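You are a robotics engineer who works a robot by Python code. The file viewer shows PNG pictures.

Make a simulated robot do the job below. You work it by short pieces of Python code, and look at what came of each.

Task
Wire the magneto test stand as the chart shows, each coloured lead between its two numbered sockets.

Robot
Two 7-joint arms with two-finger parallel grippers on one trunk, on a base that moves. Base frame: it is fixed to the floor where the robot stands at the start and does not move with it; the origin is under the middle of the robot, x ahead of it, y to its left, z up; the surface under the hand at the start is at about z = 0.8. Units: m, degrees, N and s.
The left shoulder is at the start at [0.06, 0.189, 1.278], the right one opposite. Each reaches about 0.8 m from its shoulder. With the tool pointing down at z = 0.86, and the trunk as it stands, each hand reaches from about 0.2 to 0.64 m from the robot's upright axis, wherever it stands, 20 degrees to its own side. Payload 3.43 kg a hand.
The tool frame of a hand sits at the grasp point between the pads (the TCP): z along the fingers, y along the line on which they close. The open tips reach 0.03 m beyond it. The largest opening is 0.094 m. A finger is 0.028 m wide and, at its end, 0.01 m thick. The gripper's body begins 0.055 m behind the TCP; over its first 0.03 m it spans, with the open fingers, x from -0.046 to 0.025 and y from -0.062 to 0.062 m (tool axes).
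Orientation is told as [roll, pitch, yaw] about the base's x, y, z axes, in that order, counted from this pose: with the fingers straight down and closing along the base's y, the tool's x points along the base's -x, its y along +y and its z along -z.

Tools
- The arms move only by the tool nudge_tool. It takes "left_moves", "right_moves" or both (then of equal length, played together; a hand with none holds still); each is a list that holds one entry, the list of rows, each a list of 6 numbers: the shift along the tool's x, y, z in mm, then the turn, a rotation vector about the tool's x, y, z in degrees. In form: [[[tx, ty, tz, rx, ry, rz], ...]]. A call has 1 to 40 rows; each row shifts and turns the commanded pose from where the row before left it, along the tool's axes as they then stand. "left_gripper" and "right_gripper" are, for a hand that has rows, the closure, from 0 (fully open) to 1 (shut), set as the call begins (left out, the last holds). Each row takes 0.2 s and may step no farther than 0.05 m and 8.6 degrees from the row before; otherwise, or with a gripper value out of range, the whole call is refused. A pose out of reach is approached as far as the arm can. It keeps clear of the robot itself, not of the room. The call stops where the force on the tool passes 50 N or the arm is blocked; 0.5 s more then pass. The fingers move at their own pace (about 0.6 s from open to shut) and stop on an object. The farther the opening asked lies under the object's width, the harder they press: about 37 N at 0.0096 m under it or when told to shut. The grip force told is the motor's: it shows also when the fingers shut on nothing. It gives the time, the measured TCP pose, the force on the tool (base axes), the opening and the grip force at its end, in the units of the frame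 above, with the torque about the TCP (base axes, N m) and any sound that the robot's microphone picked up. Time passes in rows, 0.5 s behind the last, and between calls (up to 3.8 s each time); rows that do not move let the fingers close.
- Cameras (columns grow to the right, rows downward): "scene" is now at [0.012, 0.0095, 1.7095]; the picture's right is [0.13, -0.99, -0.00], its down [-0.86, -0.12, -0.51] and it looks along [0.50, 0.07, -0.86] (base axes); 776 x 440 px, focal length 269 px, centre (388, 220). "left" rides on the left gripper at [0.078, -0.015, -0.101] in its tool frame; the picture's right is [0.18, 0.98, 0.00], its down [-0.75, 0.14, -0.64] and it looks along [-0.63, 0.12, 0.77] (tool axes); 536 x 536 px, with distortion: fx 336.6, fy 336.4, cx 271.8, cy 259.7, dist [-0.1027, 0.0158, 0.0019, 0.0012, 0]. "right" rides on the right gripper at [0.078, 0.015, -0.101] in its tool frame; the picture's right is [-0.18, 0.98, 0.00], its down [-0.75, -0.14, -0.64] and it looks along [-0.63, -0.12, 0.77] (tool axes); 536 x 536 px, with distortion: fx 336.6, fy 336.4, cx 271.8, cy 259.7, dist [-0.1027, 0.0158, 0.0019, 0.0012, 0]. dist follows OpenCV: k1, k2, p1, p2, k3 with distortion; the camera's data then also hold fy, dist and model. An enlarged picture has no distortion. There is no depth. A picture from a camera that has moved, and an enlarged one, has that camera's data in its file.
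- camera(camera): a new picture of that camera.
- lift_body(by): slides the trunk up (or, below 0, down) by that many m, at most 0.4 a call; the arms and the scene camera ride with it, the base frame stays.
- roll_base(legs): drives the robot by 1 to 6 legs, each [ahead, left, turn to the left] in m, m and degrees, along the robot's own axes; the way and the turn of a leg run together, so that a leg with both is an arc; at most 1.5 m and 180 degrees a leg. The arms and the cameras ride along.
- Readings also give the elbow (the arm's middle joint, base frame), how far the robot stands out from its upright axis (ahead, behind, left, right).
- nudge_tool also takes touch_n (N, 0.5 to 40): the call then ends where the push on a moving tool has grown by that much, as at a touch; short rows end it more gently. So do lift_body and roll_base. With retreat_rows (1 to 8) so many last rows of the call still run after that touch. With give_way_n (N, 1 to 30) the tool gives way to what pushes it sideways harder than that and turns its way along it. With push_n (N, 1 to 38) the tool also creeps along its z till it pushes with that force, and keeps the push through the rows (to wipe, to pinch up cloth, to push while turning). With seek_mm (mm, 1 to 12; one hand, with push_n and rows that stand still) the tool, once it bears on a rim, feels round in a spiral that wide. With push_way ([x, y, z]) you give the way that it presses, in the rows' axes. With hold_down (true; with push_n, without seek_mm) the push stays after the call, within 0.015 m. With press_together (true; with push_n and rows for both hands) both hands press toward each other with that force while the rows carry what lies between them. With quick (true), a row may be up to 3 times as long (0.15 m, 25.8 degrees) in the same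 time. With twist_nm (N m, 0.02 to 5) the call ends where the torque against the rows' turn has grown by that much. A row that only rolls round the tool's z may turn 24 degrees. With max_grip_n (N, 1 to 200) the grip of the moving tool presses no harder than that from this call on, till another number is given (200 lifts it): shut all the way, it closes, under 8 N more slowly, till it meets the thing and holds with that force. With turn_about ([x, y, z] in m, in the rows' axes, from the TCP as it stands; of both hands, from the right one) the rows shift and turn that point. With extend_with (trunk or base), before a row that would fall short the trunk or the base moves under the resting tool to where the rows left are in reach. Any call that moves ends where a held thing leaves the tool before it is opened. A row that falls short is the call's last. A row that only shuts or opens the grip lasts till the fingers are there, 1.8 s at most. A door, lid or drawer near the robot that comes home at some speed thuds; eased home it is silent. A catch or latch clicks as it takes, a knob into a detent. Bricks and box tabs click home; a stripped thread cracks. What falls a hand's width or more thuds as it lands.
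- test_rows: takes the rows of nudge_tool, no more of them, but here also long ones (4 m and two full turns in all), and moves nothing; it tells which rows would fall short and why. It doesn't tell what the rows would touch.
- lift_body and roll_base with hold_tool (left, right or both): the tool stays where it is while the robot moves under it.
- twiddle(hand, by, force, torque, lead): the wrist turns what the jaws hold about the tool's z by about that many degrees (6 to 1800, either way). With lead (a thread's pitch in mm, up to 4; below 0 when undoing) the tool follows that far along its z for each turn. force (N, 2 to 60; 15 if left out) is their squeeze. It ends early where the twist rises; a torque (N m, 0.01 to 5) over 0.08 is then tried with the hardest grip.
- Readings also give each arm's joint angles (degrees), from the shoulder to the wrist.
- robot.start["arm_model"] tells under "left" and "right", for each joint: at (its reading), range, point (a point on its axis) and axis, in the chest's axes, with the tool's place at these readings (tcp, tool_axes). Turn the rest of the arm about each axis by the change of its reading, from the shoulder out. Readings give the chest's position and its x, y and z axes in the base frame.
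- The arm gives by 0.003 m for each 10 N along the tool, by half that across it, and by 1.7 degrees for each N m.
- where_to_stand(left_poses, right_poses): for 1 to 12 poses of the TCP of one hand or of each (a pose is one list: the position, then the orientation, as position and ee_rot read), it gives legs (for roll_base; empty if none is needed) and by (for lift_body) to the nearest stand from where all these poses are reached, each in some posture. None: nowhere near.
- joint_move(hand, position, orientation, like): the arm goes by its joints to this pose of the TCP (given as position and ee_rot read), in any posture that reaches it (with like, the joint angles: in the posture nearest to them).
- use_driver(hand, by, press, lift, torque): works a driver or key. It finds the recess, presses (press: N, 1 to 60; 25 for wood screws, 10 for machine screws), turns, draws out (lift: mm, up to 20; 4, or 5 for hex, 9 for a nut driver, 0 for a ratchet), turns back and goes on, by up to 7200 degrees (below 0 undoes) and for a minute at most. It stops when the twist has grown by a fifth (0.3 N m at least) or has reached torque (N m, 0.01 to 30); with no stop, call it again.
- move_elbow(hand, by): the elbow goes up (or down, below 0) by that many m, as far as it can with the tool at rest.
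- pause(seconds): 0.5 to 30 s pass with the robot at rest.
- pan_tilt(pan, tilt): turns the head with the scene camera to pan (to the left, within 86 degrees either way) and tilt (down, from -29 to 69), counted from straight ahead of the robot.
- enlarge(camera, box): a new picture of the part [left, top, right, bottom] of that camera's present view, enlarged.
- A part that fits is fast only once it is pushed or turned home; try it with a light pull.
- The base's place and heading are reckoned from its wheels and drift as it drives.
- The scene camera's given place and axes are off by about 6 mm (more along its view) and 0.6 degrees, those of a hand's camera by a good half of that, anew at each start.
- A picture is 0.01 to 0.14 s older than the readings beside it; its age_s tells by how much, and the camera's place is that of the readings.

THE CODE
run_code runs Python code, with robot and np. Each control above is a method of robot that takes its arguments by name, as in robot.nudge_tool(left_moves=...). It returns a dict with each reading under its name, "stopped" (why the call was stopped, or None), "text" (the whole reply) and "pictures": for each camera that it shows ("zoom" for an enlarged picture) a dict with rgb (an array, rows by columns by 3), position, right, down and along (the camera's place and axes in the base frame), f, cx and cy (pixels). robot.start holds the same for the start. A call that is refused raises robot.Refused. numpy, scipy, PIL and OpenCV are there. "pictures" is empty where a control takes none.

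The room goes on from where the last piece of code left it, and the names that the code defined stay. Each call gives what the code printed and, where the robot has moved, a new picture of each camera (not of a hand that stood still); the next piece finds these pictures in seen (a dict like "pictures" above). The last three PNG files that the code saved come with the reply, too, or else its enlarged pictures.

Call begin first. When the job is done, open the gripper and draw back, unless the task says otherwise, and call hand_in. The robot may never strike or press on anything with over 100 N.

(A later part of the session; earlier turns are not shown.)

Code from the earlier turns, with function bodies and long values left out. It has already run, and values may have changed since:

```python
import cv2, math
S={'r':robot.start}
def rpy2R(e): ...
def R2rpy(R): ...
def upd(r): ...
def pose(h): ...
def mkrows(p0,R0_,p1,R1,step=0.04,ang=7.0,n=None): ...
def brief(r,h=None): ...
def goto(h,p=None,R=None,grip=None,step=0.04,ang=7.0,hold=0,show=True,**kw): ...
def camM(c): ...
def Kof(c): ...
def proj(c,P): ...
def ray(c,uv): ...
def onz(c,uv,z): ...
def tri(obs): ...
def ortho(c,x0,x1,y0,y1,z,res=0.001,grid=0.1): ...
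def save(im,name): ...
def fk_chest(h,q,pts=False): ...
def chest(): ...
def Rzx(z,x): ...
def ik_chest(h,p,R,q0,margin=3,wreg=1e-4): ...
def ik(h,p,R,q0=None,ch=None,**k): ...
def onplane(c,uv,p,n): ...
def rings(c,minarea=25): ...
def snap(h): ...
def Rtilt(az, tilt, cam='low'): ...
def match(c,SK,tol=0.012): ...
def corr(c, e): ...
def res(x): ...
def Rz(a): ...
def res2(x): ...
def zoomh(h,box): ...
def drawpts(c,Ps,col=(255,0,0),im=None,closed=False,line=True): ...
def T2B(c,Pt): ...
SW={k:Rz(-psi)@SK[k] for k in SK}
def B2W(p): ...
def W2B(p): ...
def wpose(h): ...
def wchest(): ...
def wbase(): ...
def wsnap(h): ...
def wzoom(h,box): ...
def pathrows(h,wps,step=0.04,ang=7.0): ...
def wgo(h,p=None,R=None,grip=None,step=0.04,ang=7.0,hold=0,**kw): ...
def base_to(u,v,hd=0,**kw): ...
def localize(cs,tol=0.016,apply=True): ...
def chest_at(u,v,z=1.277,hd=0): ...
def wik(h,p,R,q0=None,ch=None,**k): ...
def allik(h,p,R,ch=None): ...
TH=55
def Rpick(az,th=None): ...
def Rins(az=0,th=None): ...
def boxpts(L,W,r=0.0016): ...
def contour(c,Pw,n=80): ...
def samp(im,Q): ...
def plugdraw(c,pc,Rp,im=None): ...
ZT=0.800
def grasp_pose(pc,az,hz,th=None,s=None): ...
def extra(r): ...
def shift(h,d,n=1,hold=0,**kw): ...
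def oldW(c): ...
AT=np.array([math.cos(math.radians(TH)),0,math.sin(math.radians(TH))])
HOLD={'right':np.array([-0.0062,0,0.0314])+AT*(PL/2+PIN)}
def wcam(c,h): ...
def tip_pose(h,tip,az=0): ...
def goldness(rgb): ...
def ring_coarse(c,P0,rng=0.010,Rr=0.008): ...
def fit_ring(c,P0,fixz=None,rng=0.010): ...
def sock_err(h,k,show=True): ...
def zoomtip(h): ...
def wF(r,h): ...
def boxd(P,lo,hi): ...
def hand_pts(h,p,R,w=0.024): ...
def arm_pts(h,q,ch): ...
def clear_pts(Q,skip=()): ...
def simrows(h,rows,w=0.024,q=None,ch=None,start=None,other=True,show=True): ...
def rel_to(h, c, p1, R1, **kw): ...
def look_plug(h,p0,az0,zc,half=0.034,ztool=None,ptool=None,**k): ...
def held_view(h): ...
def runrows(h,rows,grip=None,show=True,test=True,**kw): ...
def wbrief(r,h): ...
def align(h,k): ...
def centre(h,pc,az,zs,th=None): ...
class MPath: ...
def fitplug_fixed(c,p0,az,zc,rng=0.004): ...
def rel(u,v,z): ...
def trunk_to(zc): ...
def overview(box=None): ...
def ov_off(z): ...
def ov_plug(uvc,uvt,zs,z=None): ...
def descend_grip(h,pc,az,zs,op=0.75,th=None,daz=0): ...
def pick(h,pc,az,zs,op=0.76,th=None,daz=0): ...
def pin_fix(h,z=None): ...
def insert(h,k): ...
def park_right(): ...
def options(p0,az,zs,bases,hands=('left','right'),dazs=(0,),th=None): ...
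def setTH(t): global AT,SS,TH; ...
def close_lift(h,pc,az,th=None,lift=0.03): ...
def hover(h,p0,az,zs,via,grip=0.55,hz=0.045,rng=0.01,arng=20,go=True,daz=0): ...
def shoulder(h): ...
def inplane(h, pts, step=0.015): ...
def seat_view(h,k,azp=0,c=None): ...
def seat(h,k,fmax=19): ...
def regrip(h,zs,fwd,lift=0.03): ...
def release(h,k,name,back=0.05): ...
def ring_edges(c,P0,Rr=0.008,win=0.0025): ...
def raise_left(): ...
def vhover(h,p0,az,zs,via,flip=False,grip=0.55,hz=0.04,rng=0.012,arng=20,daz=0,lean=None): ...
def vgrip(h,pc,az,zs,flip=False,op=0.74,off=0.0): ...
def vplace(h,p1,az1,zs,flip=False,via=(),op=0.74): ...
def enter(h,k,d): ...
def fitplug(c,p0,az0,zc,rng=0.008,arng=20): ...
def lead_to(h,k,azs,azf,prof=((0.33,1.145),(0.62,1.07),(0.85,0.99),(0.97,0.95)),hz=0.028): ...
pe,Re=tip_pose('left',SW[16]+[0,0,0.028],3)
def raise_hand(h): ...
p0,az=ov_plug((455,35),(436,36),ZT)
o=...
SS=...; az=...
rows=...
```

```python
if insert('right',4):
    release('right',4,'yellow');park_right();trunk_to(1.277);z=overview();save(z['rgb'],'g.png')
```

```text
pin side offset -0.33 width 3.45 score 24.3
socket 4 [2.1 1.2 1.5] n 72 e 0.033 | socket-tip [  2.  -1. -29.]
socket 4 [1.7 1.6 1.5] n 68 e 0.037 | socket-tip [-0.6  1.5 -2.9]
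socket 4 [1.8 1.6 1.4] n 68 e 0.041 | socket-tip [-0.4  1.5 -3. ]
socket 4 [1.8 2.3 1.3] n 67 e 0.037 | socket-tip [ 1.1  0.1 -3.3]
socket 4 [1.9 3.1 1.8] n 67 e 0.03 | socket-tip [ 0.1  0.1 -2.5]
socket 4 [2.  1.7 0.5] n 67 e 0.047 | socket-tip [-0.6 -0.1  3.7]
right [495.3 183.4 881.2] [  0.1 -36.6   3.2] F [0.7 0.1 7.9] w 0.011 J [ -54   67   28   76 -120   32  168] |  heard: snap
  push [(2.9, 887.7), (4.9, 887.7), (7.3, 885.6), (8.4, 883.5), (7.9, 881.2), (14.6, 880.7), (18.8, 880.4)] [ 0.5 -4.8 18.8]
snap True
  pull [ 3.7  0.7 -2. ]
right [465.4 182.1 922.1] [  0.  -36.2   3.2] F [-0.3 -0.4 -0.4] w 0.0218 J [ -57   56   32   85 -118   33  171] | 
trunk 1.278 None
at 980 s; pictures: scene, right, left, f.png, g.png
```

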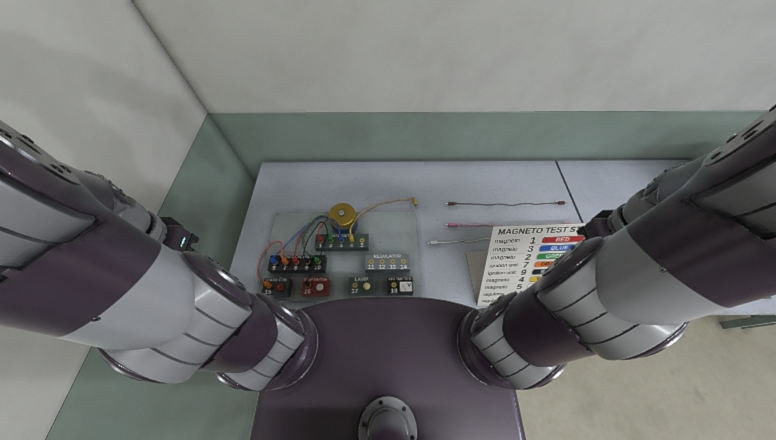

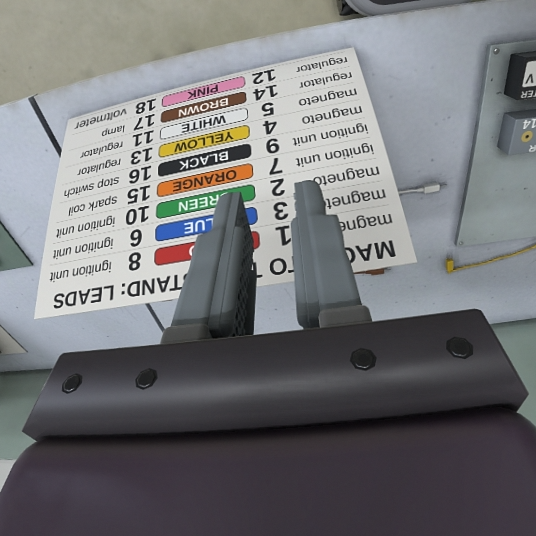

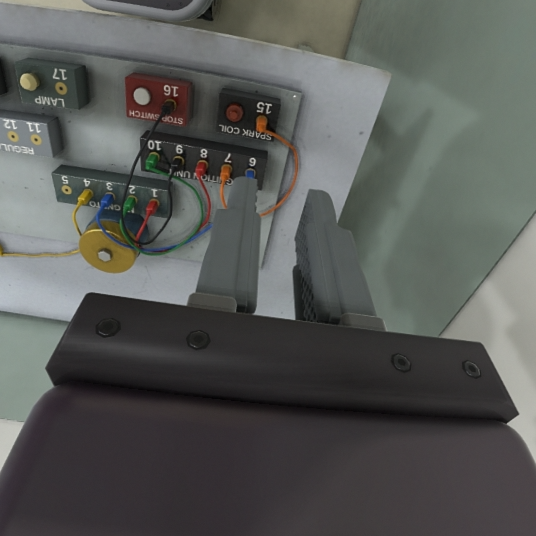

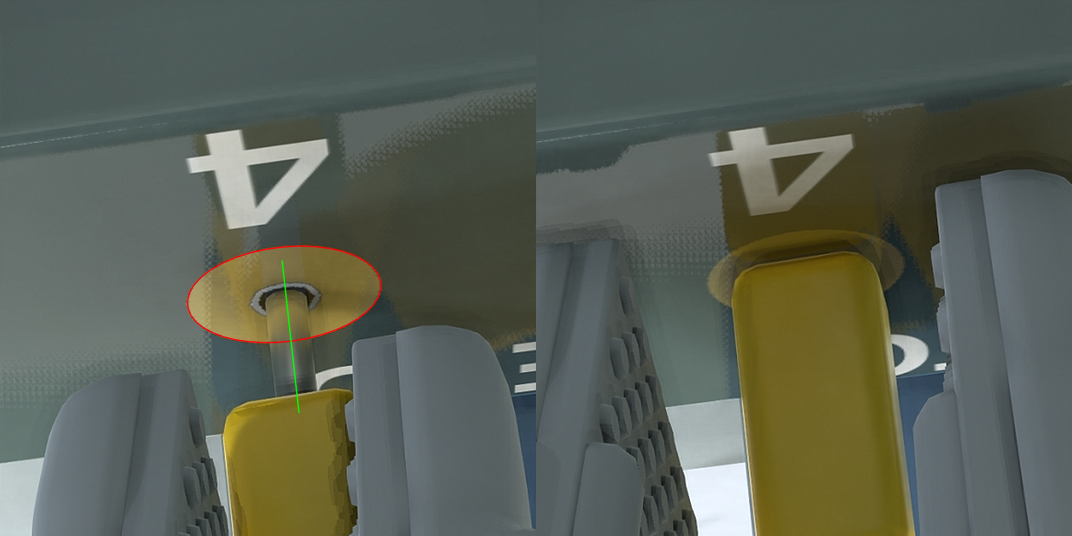

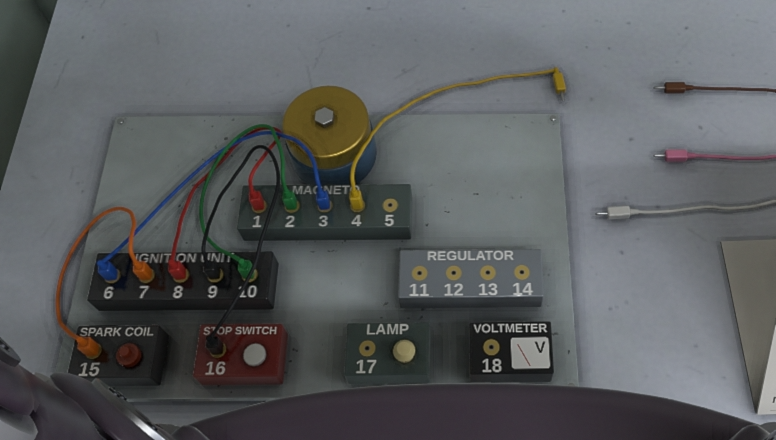

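```python
p0,az=ov_plug((559,82),(562,100),ZT)
r=base_to(0.18,0.06,0)
localize([wsnap('left'),wsnap('right')])
o=vhover('right',p0,az,ZT,[(rel(0.36,-0.17,1.2),Rtilt(0,0)),([0.66,-0.07,1.05],Rtilt(az+180,0))],flip=True)
if o and S['score']>20:
    pc,az,im=o;im1=vgrip('right',pc,az,ZT,flip=True)
    pc,az,im2=vplace('right',[0.655,-0.10],-38,ZT,flip=True,via=[([0.69,-0.08,0.86],Rtilt(80,0))])
    save(np.hstack([im,im2]),'f.png')
```

```text
off [ 0.0024 -0.0046  0.    ] plug [ 0.7059 -0.0529  0.808 ] -175.3
base [ 0.18   0.057 -0.417] None
localize n 3 shift [-0.1  0.9] rot 0.0 res 0.29
sim right err 0.0 q [-10  84   8  60   0  28   5] wrist rng [  0  27 -44] [ 0 41  5] {'table': 0, 'plate': 31, 'chart': 113, 'reg': 155, 'wallB': 178}
 plug [707.  -53.1 806. ] -172.3 score 47.3 in tool [-2.2 -0.2 61.3] daz -8.4
 plug [707.5 -51.  806. ] -172.3 score 44.3 in tool [-1.4 -1.1 44.1] daz -103.2
right [706.3 -54.3 829.2] [ 0.3 -0.1  7.9] F [ 0.9 -0.5  0.5] w 0.0249 J [-10  87   0  67   1  26   1] | touch row 11 
 tips at 0.8012
right [704.7 -54.4 853.2] [ 0.2 -0.1  7.9] F [ 0.1  0.5 -0.7] w 0.0105 J [-10  82   0  71   1  26   1] | 
sim right err 0.0 q [  -5   75    7   84    0   14 -138] wrist rng [   0   14 -138] [ 1 26 -4] {'table': 21, 'plate': 22, 'reg': 155, 'wallB': 161, 'foot': 168}
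right [655.2 -98.2 833.1] [  0.    0.3 142.2] F [0.6 0.4 0.1] w 0.0105 J [  -5   76   10   81   -1   13 -137] | touch row 8 
 plug [ 657.  -100.1  806. ] -40.6 score 49.5 in tool [ 1.3 -1.3 77.9] daz -10.3
at 1005 s; pictures: scene, right, left, f.png
```

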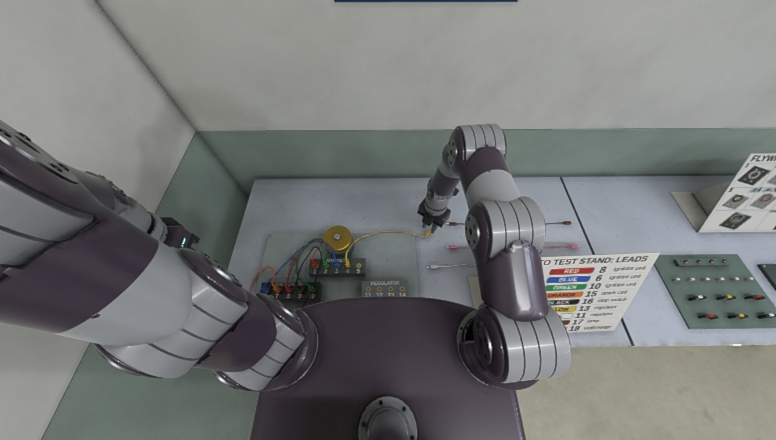

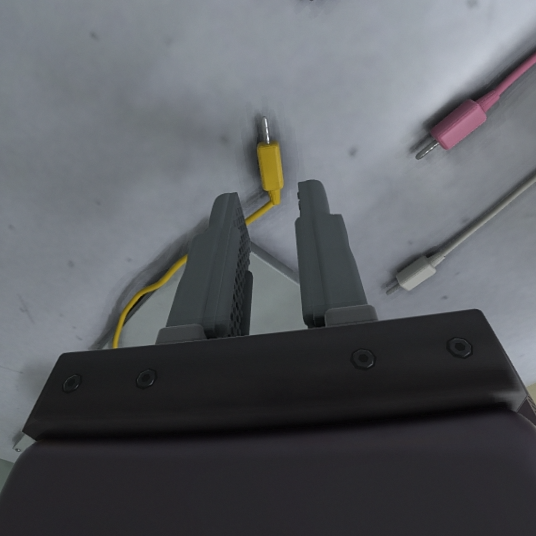

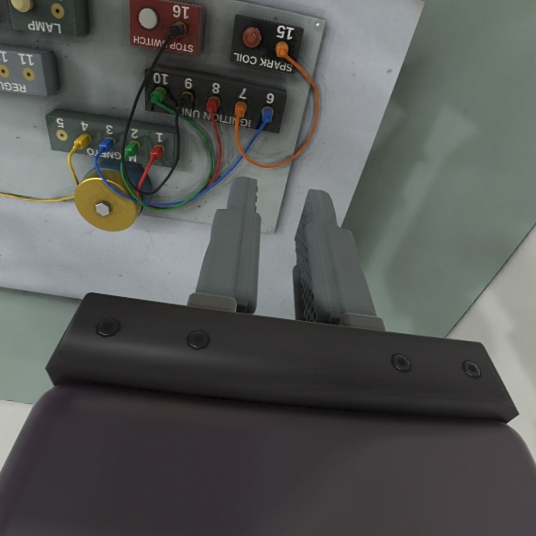

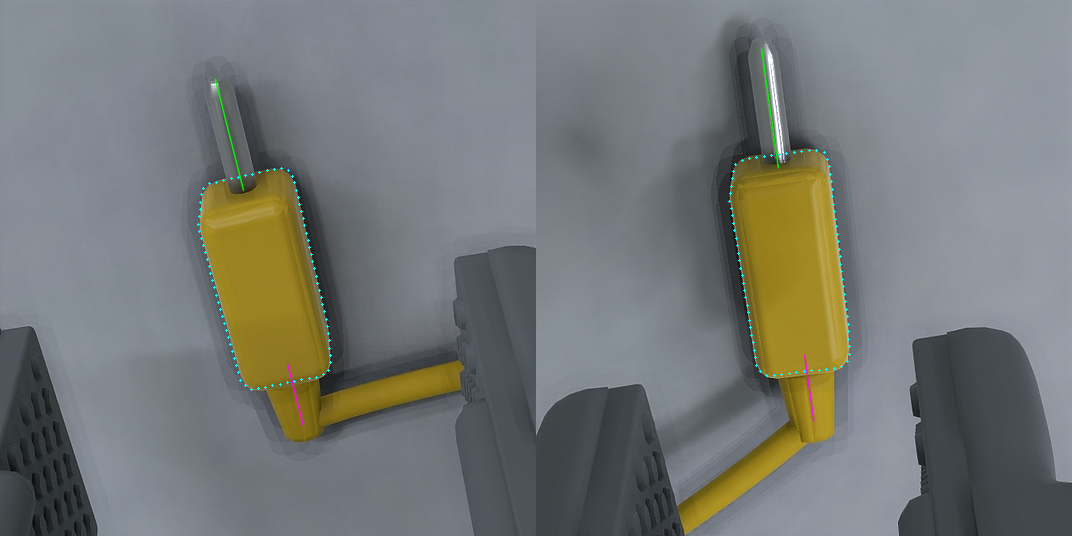

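```python
setTH(52)
o=hover('right',pc[:2],az,ZT,[([0.645,-0.09,0.92],Rpick(az,10)),([0.635,-0.085,0.90],Rpick(az,40))])
if o:
    pc,az,im=o
    if S['score']>20: pick('right',pc,az,ZT)
```

```text
sim right err 0.0 q [-29  62  78  26 -99  48 -18] wrist rng [ -99   10 -113] [-21  48 -18] {'table': 1, 'plate': 11, 'reg': 61, 'mag': 99, 'b18': 127}
right [641.6 -85.8 873.5] [  0.1  52.1 139.5] F [0.7 0.  0.1] w 0.0426 J [-29  48  83  34 -99  48 -18] | 
 plug [656.6 -99.6 806. ] -40.4 score 50.4 in tool [-40.5   1.4  58.3] daz 0.2
 plug [656.8 -99.1 806. ] -40.4 score 46.0 in tool [-14.1  -1.7  40.3] daz 0.3
right [642.2 -87.7 829.3] [ -0.2  51.9 139.3] F [ 0.3 -0.4  2.7] w 0.0229 J [ -29   61   77   28 -100   48  -17] | touch row 9 
 touch corner z 801.0
 plug [657.1 -99.4 807.2] -40.4 score 40.3 in tool [-4.5  0.1 32. ] daz 0.1
  along err 0.9 side 0.1
right [641.  -87.4 860.7] [ -0.1  51.6 139.2] F [-0.1 -0.2  0.3] w 0.0107 J [ -29   52   81   33 -100   48  -17] |
at 1015 s; pictures: scene, right, f.png
```

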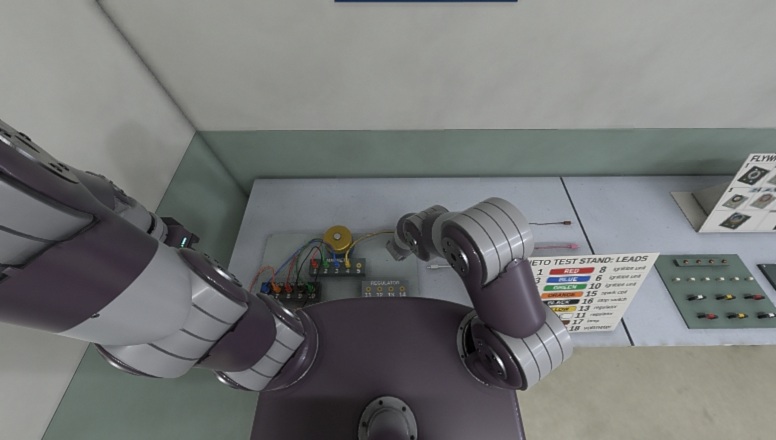

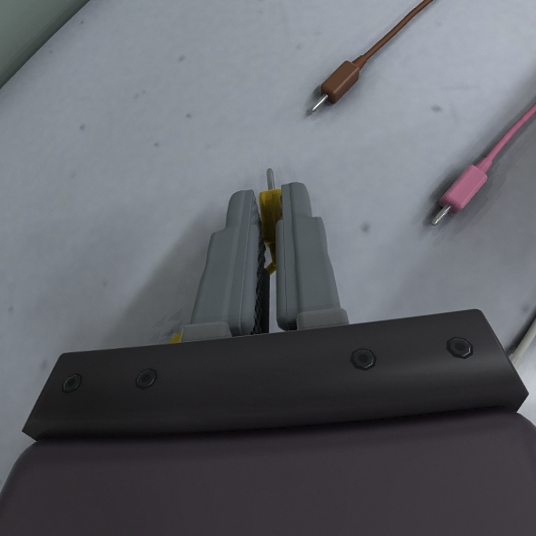

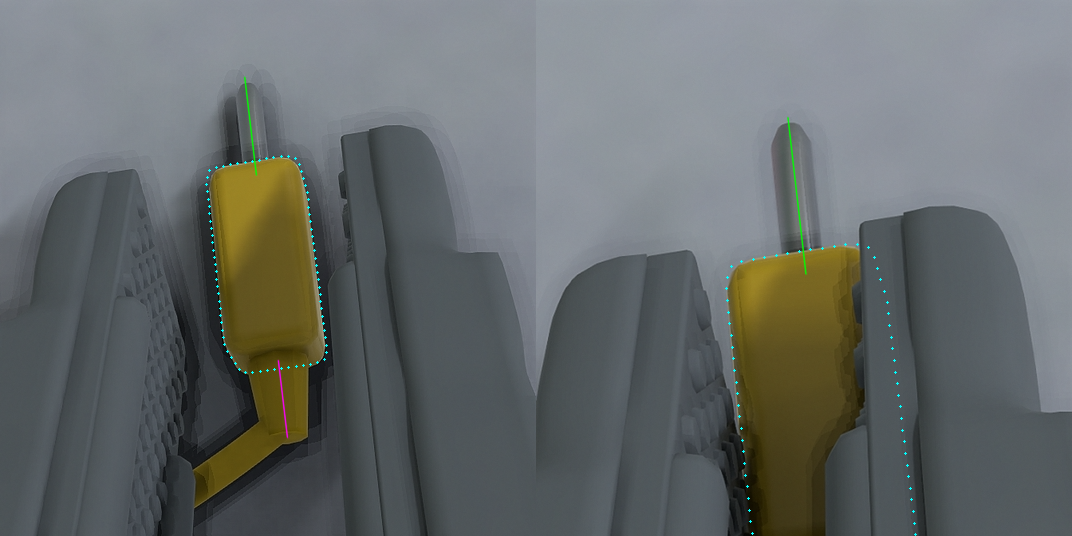

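```python
HOLD['right']=HOLD['right']-AT*0.0005;ti=90-TH
rows=pathrows('right',[([0.62,-0.05,0.93],Rpick(az,30)),([0.60,-0.01,0.98],Rtilt(az+180,0)),([0.60,0.0,0.98],Rtilt(70,0)),([0.60,0.0,0.98],Rtilt(0,0))],step=0.03,ang=6)
simrows('right',rows);r=runrows('right',rows,show=False)
r=base_to(0.06,0.19,0,hold_tool='right')
localize([wsnap('left')]);p,R=wpose('right');wbrief(S['r'],'right')
pe,Re=tip_pose('right',SW[13]+[0,0,0.028],2)
rows=pathrows('right',inplane('right',[(p,0),([0.60,0.0,0.96],ti+15),([0.58,0.0,0.94],ti+10),([0.46,0.03,0.94],ti)])+[(pe,Re)],step=0.015,ang=4)+[[0]*6]*3
simrows('right',rows+mkrows(pe,Re,pe-[0,0,0.042],Re));r=runrows('right',rows)
d,im1,n,e=sock_err('right',13)
save(im1,'f.png')
```

```text
sim right err 0.0 q [-21  46  16 100   0  17  20] wrist rng [ -96   16 -121] [ 0 43 20] {'plate': 39, 'table': 48, 'reg': 95, 'mag': 120, 'drum': 133}
base [ 0.069  0.188 -0.417] None
code17:8: RuntimeWarning: Mean of empty slice.
  a=A-A.mean(0);b=B-B.mean(0)
numpy/_core/_methods.py:144: RuntimeWarning: invalid value encountered in scalar divide
  ret = ret.dtype.type(ret / rcount)
code17:10: RuntimeWarning: Mean of empty slice.
  t=B.mean(0)-Rz(th)[:2,:2]@A.mean(0);e=np.linalg.norm(A@Rz(th)[:2,:2].T+t-B,axis=1)
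Traceback (most recent call last):
  File "code112", line 6, in <module>
    localize([wsnap('left')]);p,R=wpose('right');wbrief(S['r'],'right')
    ~~~~~~~~^^^^^^^^^^^^^^^^^
  File "code17", line 10, in localize
    t=B.mean(0)-Rz(th)[:2,:2]@A.mean(0);e=np.linalg.norm(A@Rz(th)[:2,:2].T+t-B,axis=1)
                ~~~~~~~~~~~~~^~~~~~~~~~
ValueError: matmul: Input operand 1 does not have enough dimensions (has 0, gufunc core with signature (n?,k),(k,m?)->(n?,m?) requires 1)
at 1027 s; pictures: scene, right, left
```

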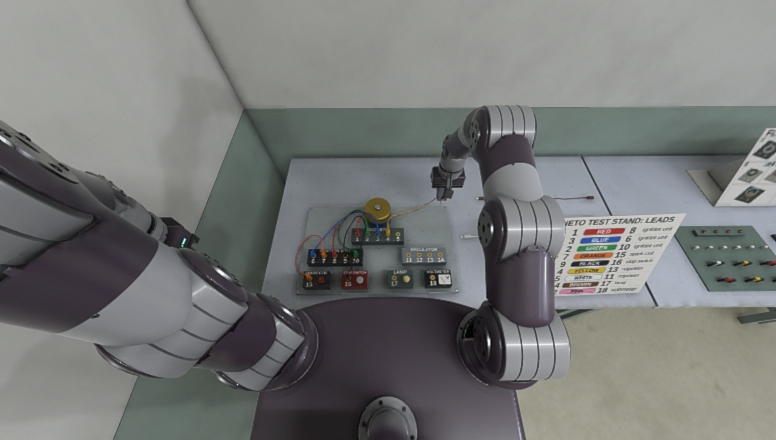

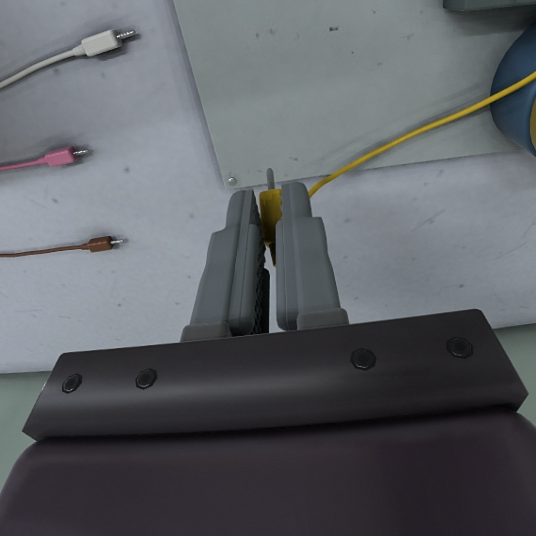

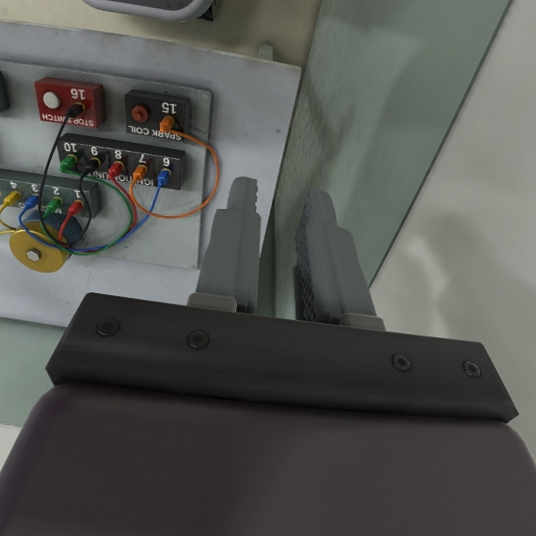

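```python
_loc=localize
def localize(cs,tol=0.016,apply=True):
    if sum(len(match(c,SW,tol)) for c in cs)<2: print('localize: too few rings');return
    _loc(cs,tol,apply)
p,R=wpose('right');wbrief(S['r'],'right');print('screw',onz(wsnap('right'),(232,180),0.8135))
pe,Re=tip_pose('right',SW[13]+[0,0,0.028],2)
rows=pathrows('right',inplane('right',[(p,0),([0.60,0.0,0.96],ti+15),([0.58,0.0,0.94],ti+10),([0.46,0.03,0.94],ti)])+[(pe,Re)],step=0.015,ang=4)+[[0]*6]*3
simrows('right',rows+mkrows(pe,Re,pe-[0,0,0.042],Re));r=runrows('right',rows)
localize([wsnap('right')])
d,im1,n,e=sock_err('right',13)
save(im1,'f.png')
```

```text
right [604.4   0.2 980.2] [ 0.1 -0.4  0.5] F [-0.2 -0.6 -0.1] w 0.0107 J [ 0 58 10 78  0 34  0] | 
screw [ 0.6515 -0.042   0.8135]
sim right err 0.0 q [-13  57  47 107   7 -69   6] wrist rng [  0 -69  -1] [ 7 35  6] {'reg': 3, 'b18': 30, 'plate': 37, 'k17': 40, 'b17': 46}
right [411.5  42.2 921.5] [ -0.1 -37.6   2.1] F [ 0.2  0.2 -0.4] w 0.0107 J [-13  43  54 112   7 -66   6] | 
localize n 5 shift [ 2.9 -0.4] rot -0.24 res 0.48
socket 13 [-0.5  0.   0.8] n 72 e 0.036 | socket-tip [  4.2  -1.7 -26.6]
at 1035 s; pictures: scene, right, f.png
```

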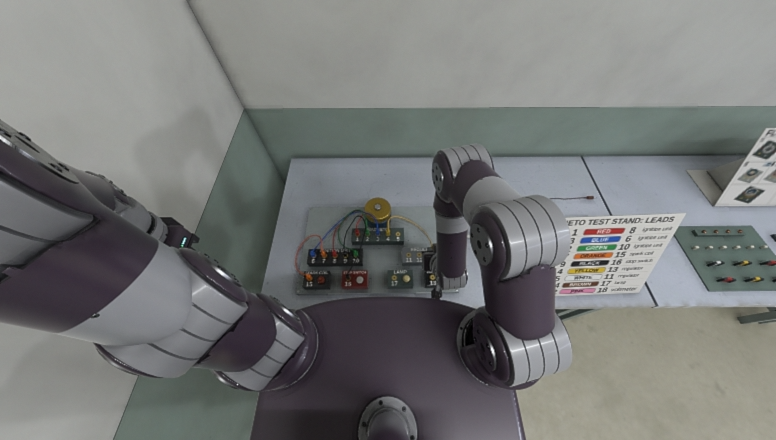

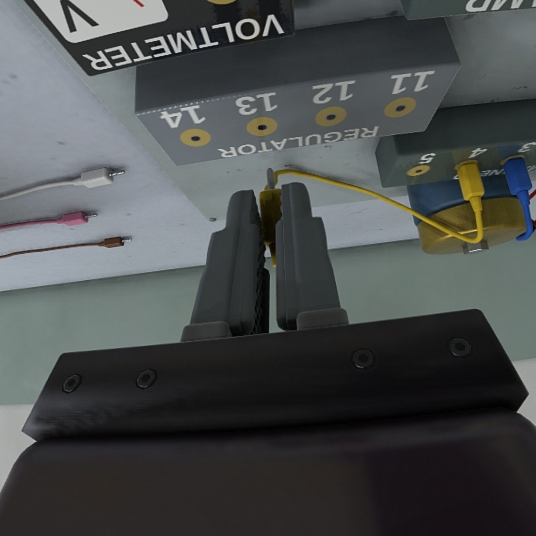

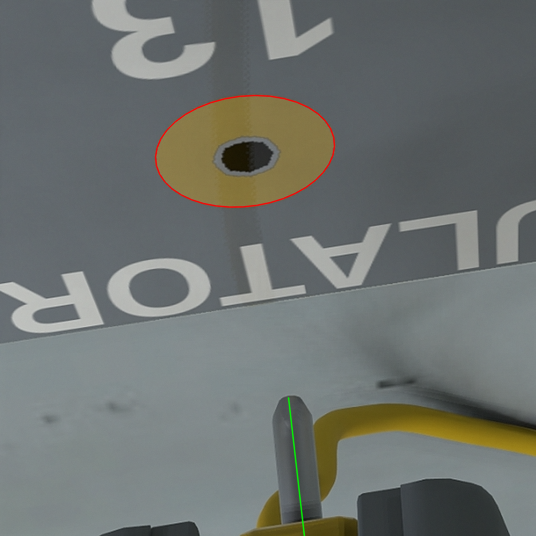

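```python
if insert('right',13):
    release('right',13,'yellow');raise_hand('right')
    r=runrows('right',pathrows('right',[(rel(0.34,-0.2,1.2),Rtilt(0,0)),(rel(0.22,-0.40,1.21),Rtilt(0,0))]),show=False)
    z=overview([[0.3,0.35,0.8],[0.3,-0.5,0.8],[0.8,0.35,0.8],[0.8,-0.5,0.8]]);save(z['rgb'],'g.png')
```

```text
pin side offset 0.02 width 3.45 score 25.0
socket 13 [-0.5  0.   0.8] n 72 e 0.035 | socket-tip [  4.2  -1.7 -26.6]
socket 13 [-0.7 -0.9  1. ] n 72 e 0.031 | socket-tip [ 0.1 -1.  -5. ]
socket 13 [-1.2 -0.8  0.8] n 72 e 0.039 | socket-tip [-0.7  0.5 -5.3]
socket 13 [-0.9 -0.6  0.8] n 72 e 0.032 | socket-tip [ 0.5 -0.4 -5.4]
right [412.3  39.6 895.9] [ -0.1 -37.6   2.3] F [-1.1  0.8  0. ] w 0.0107 J [-12  49  54 106   6 -66   5] | touch row 7 
socket 13 [0.2 0.2 1.7] n 67 e 0.047 | socket-tip [-0.4  0.3  0. ]
right [413.3  39.4 895.6] [ -0.2 -38.2   2.4] F [-0.3 -0.8  0.5] w 0.0107 J [-13  49  54 105   7 -66   5] | touch row 4 
socket 13 [-1.3  1.4  1.2] n 67 e 0.041 | socket-tip [-0.7  0.2 -0.3]
right [412.5  40.  894.2] [ -0.1 -38.    2.2] F [ 0.5  0.7 -0.1] w 0.0107 J [-12  49  54 105   7 -67   5] | touch row 5 
socket 13 [-0.1  0.6  0.6] n 67 e 0.028 | socket-tip [0.7 0.3 0.4]
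right [412.5  40.2 895. ] [ -0.1 -38.2   2.3] F [-2.9  2.6  1.8] w 0.0107 J [-12  49  54 105   6 -66   5] | touch row 3 
socket 13 [-0.1  0.7  0.6] n 67 e 0.034 | socket-tip [ 0.  -0.1  0.1]
right [413.4  41.1 895.4] [ -0.2 -38.3   2.4] F [ 1.  -0.3  0.4] w 0.0107 J [-13  49  54 105   7 -66   5] | touch row 3 
socket 13 [-1.5 -0.4  0.5] n 67 e 0.039 | socket-tip [-1.1 -0.4 -0.5]
  tip depth corrected 0.8
socket 13 [-1.2  0.1  1.4] n 67 e 0.03 | socket-tip [ 1.  -0.   2.8]
right [410.6  40.3 881.9] [ -0.4 -38.6   2.4] F [-0.6 -2.6 13.8] w 0.0107 J [-13  52  55 102   7 -68   5] |  heard: snap
  push [(2.7, 889.9), (7.4, 887.7), (13.1, 886.9), (13.9, 884.0), (13.8, 881.9), (23.4, 881.5)] [-0.7 -3.1 23.4]
snap True
  pull [-0.2 -0.5 -4.8]
  (other way back)
right [394.9  38.1 930.3] [ -0.2 -37.8   2.5] F [1.4 0.6 0. ] w 0.0219 J [-14  41  56 114   8 -68   6] |
at 1072 s; pictures: scene, right, f.png, g.png
```

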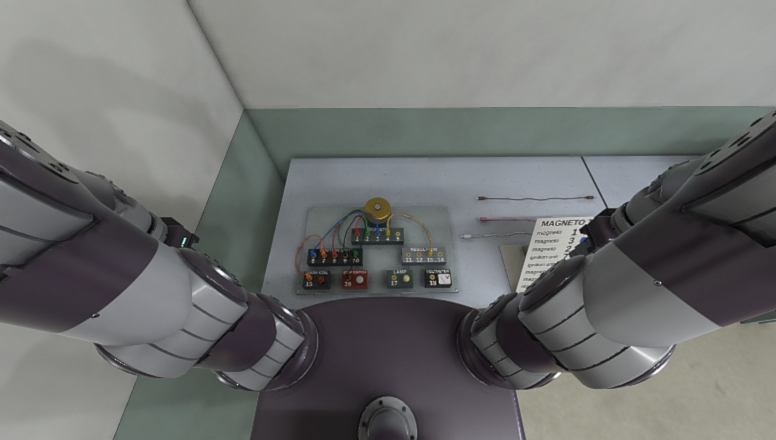

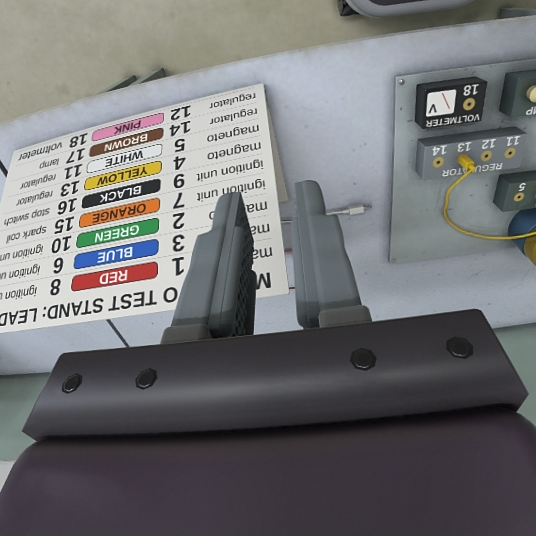

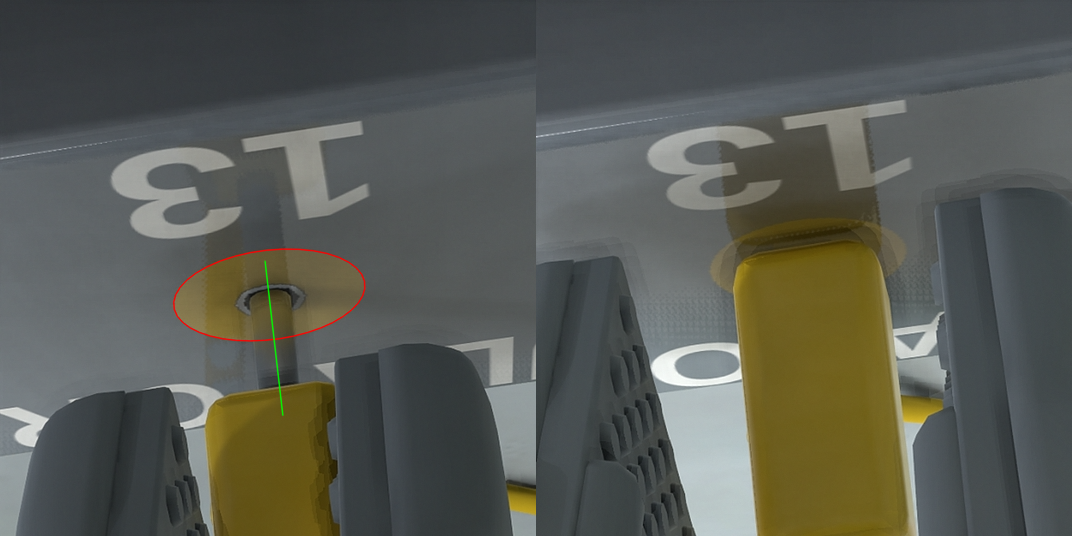

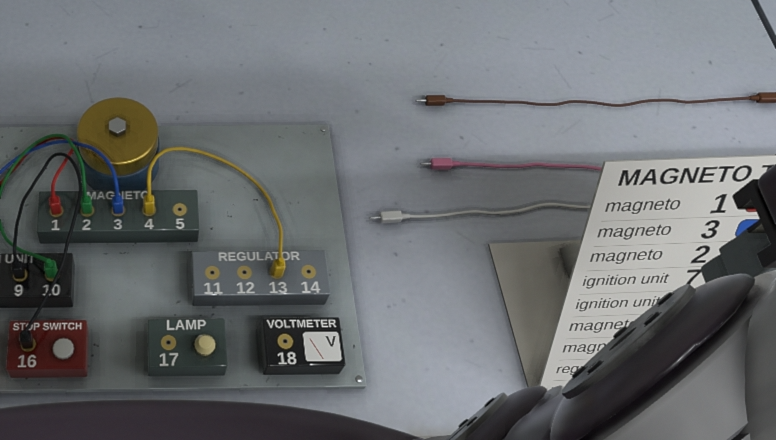

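```python
p0,az=ov_plug((392,216),(371,218),ZT)
r=base_to(0.21,0.04,0)
localize([wsnap('left'),wsnap('right')])
o=vhover('right',p0,az,ZT,[(rel(0.34,-0.17,1.2),Rtilt(0,0)),([0.53,-0.10,1.05],Rtilt(az-180,0))],flip=True)
if o: pc,az,im=o;save(im,'f.png')
```

```text
off [ 0.0049 -0.0018  0.    ] plug [ 0.5262 -0.1122  0.808 ] 95.7
base [0.204 0.044 0.327] None
localize n 2 shift [-6.2 -1.5] rot 0.0 res 0.14
sim right err 0.0 q [ -7  59  38  95  -1 -12  92] wrist rng [ -5 -12 -44] [ 2 43 97] {'table': 1, 'plate': 44, 'chart': 68, 'reg': 85, 'p13': 95}
 plug [ 528.7 -110.3  806. ] 93.7 score 58.4 in tool [ 6.3  0.7 62.2] daz -62.8
at 1079 s; pictures: scene, right, left, f.png
```

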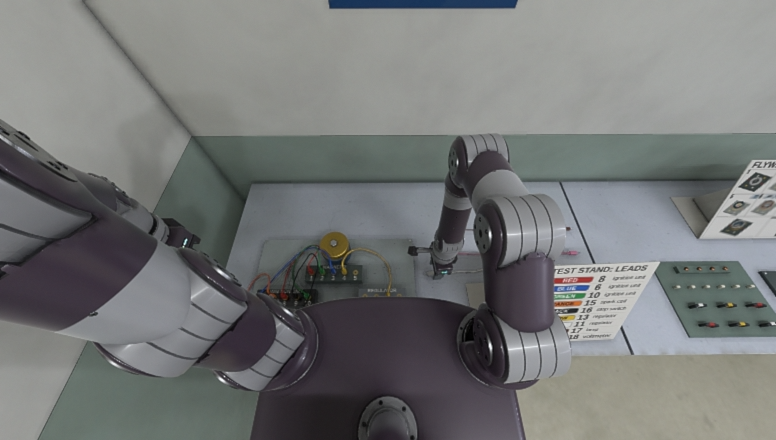

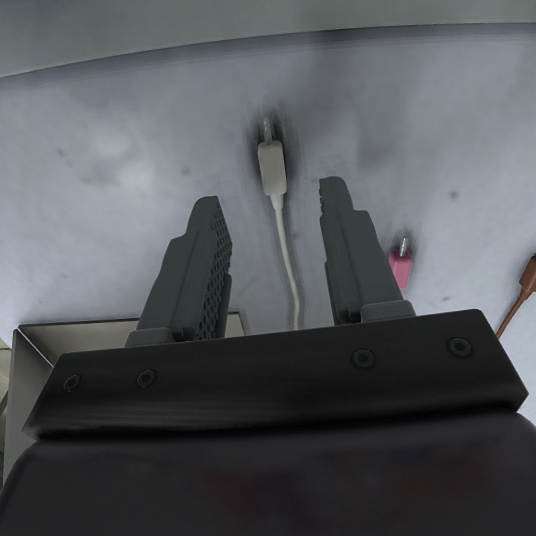

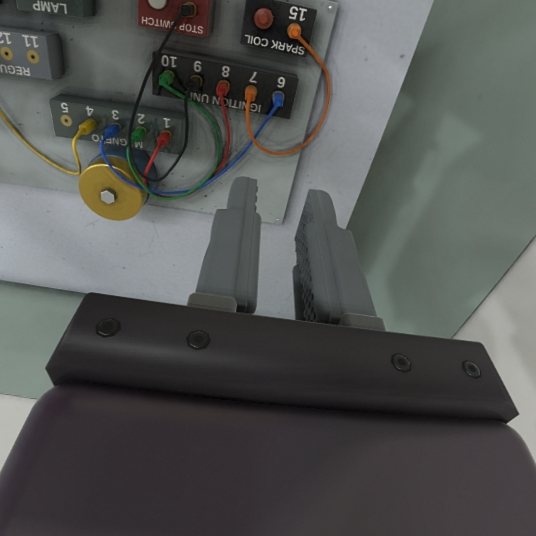

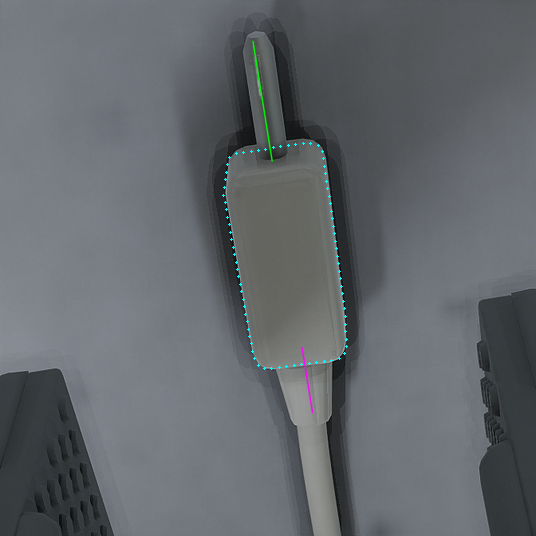

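```python
im1=vgrip('right',pc,az,ZT,flip=True)
pc,az,im2=vplace('right',[0.705,0.04],72,ZT,flip=True,via=[([0.55,-0.08,0.90],Rtilt(-90,0)),([0.66,-0.02,0.90],Rtilt(-105,0)),([0.705,0.04,0.89],Rtilt(-108,0))])
save(np.hstack([im1,im2]),'f.png')
```

```text
plug [ 530.  -108.1  806. ] 93.7 score 43.4 in tool [-2.8 -0.  42.1] daz -162.1
right [ 527.2 -106.3  829.4] [ -0.1  -0.1 -86. ] F [ 0.1  0.2 -0.1] w 0.0249 J [ -8  59  38  96   1 -13  94] | touch row 12 
 tips at 0.8014
right [ 528.3 -105.   851.5] [  0.    0.2 -86.1] F [-0.3 -0.1  0.4] w 0.0106 J [ -8  55  38  99  -2 -12  96] | 
sim right err 0.0 q [-23  77  17  56   0  30 131] wrist rng [ -1 -10  97] [  3  30 131] {'table': 21, 'plate': 23, 'reg': 80, 'chart': 97, 'drum': 100}
right [703.2  38.8 832.3] [   0.4   -0.1 -108.4] F [-0.5  0.1  0.2] w 0.0106 J [-23  81  13  58   0  28 131] | touch row 9 
 plug [703.6  34.1 806. ] 71.0 score 61.9 in tool [-4.6 -1.4 77.1] daz 93.2
at 1097 s; pictures: scene, right, f.png
```

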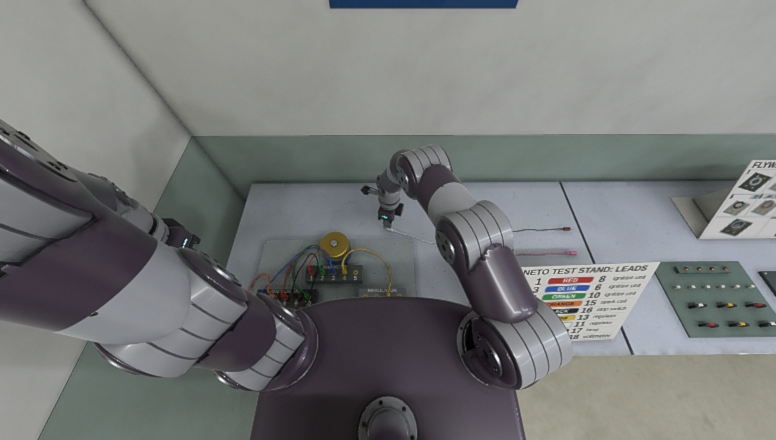

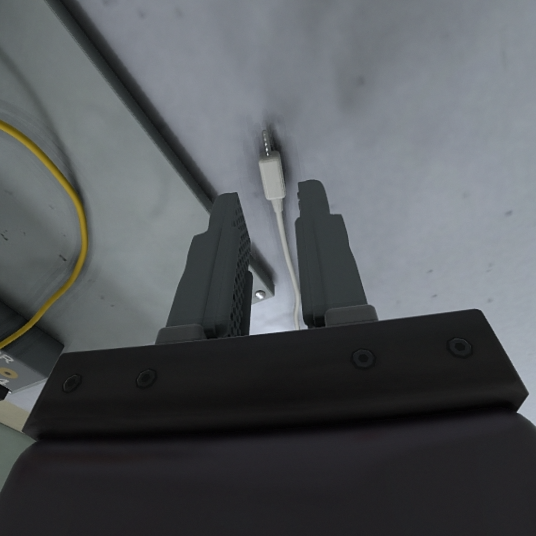

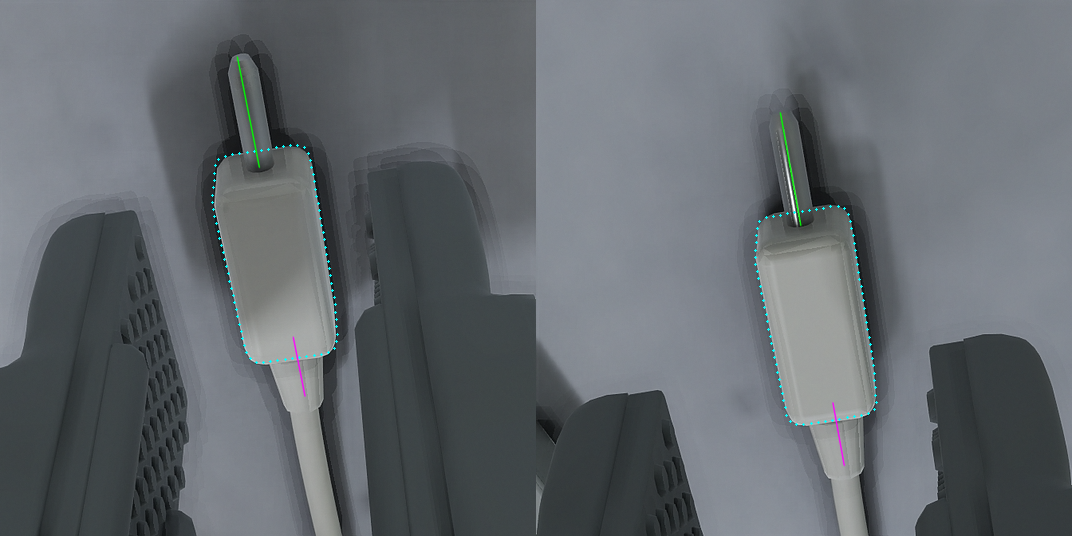

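```python
setTH(53)
o=hover('right',pc[:2],az,ZT,[([0.70,0.03,0.92],Rpick(az,10)),([0.695,0.02,0.90],Rpick(az,40))])
if o:
    pc,az,im=o
    if S['score']>20: pick('right',pc,az,ZT)
```

```text
sim right err 0.0 q [ 0 76 49 39 96 49 21] wrist rng [ 9 19 21] [ 96  49 121] {'table': 1, 'plate': 12, 'chart': 116, 'drum': 124, 'reg': 147}
right [696.2  12.8 873.6] [  -0.7   53.  -109.6] F [ 0.3  0.1 -0.1] w 0.0428 J [ 0 62 60 39 94 49 24] | 
 plug [702.9  34.2 806. ] 70.6 score 59.4 in tool [-40.9  -0.5  58.7] daz -0.8
 plug [703.   34.1 806. ] 70.6 score 49.7 in tool [-16.6  -0.3  37.7] daz -0.3
right [693.8  15.4 828.9] [   0.1   52.7 -109.4] F [-0.5  0.3  0.9] w 0.0228 J [-1 73 56 32 95 49 23] | touch row 9 
 touch corner z 800.8
 plug [703.6  33.5 805.3] 70.6 score 48.5 in tool [-5.4  2.4 31.1] daz 0.2
  along err -0.1 side 2.4
right [695.5  12.2 828.9] [   0.1   52.7 -109.5] F [ 1.   1.1 -0.4] w 0.0228 J [ 0 74 55 32 95 49 24] | touch row 5 
 plug [702.4  33.2 806.5] 70.6 score 49.8 in tool [-4.8 -1.2 31.8] daz 0.3
  along err 0.8 side -1.2
right [696.   14.5 861.3] [   0.    52.5 -109.5] F [0.3 0.3 0.6] w 0.0109 J [ 0 64 60 37 95 49 24] |
at 1111 s; pictures: scene, right, f.png
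```

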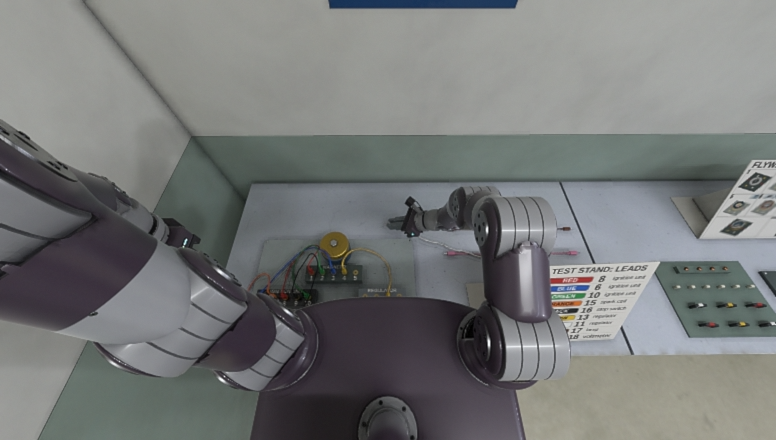

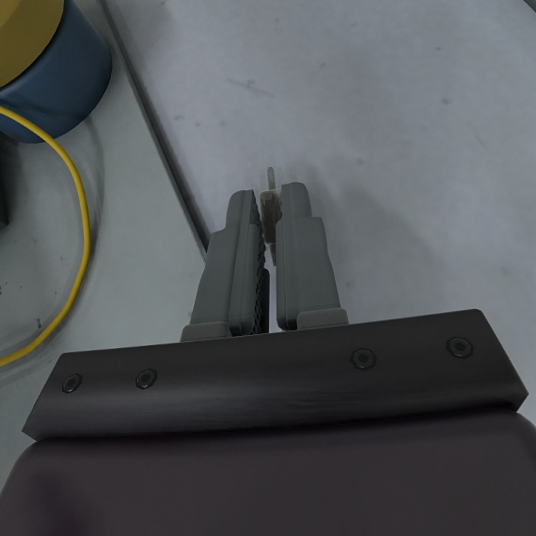

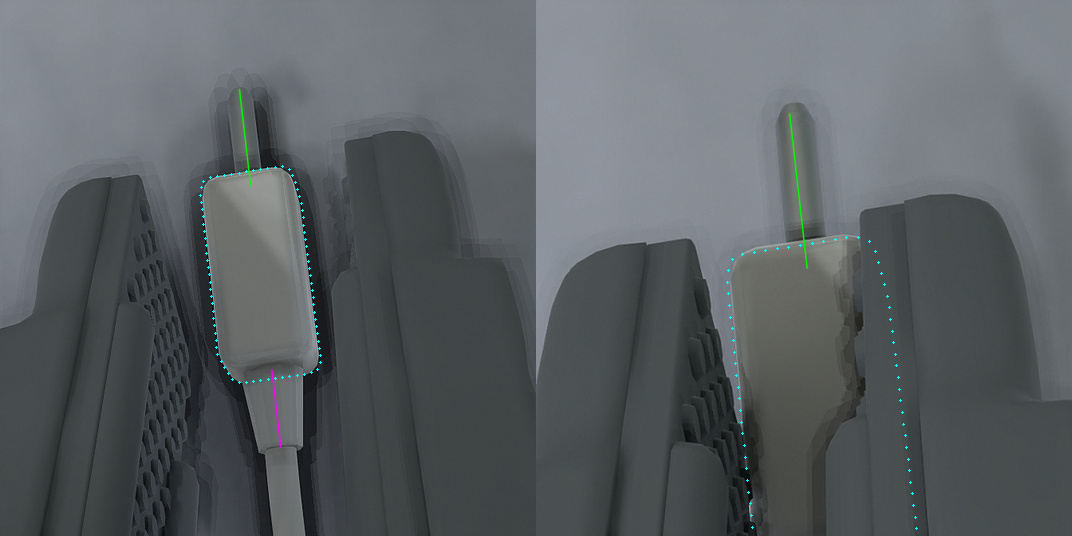

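```python
HOLD['right']=HOLD['right']+AT*0.0009
rows=pathrows('right',[([0.67,-0.03,0.95],Rpick(71,35)),([0.61,-0.11,1.06],Rpick(71,0)),([0.56,-0.20,1.13],Rtilt(-70,12)),([0.545,-0.26,1.18],Rtilt(-55,22))],step=0.02,ang=5)
simrows('right',rows);r=runrows('right',rows+[[0]*6]*3)
trunk_to(1.367)
r=wgo('right',[0.70,-0.09,1.265],Rtilt(-20,32),step=0.006,ang=3)
r=base_to(0.09,0.10,0,hold_tool='right')
localize([wsnap('left')])
r=upd(robot.pause(seconds=6))
print(wpose('right')[0]);z=overview([[0.3,0.35,0.8],[0.3,-0.5,0.8],[0.9,0.35,0.8],[0.9,-0.5,0.8]])
```

```text
sim right err 0.0 q [ 13  -4  21 131 -45  21  83] wrist rng [-45  19  24] [ 94  46 114] {'plate': 38, 'table': 47, 'chart': 96, 'drum': 147, 'reg': 149}
right [ 543.2 -262.2 1177.5] [  0.  -22.  -55.1] F [-0.  -0.6  0. ] w 0.0109 J [ 14  -5  22 131 -45  20  82] | 
trunk 1.365 None
right [ 700.2  -89.1 1264.7] [ -0.1 -32.1 -20.2] F [-0.6 -0.3  0.7] w 0.0109 J [-15  10  27 106 -60  21  89] | 
base [ 0.093  0.1   -0.073] None
localize n 2 shift [ 4.3 -2.8] rot 0.0 res 0.09
[ 0.697  -0.0895  1.2648]
at 1139 s; pictures: scene, right, left, 1754_zoom.png
```

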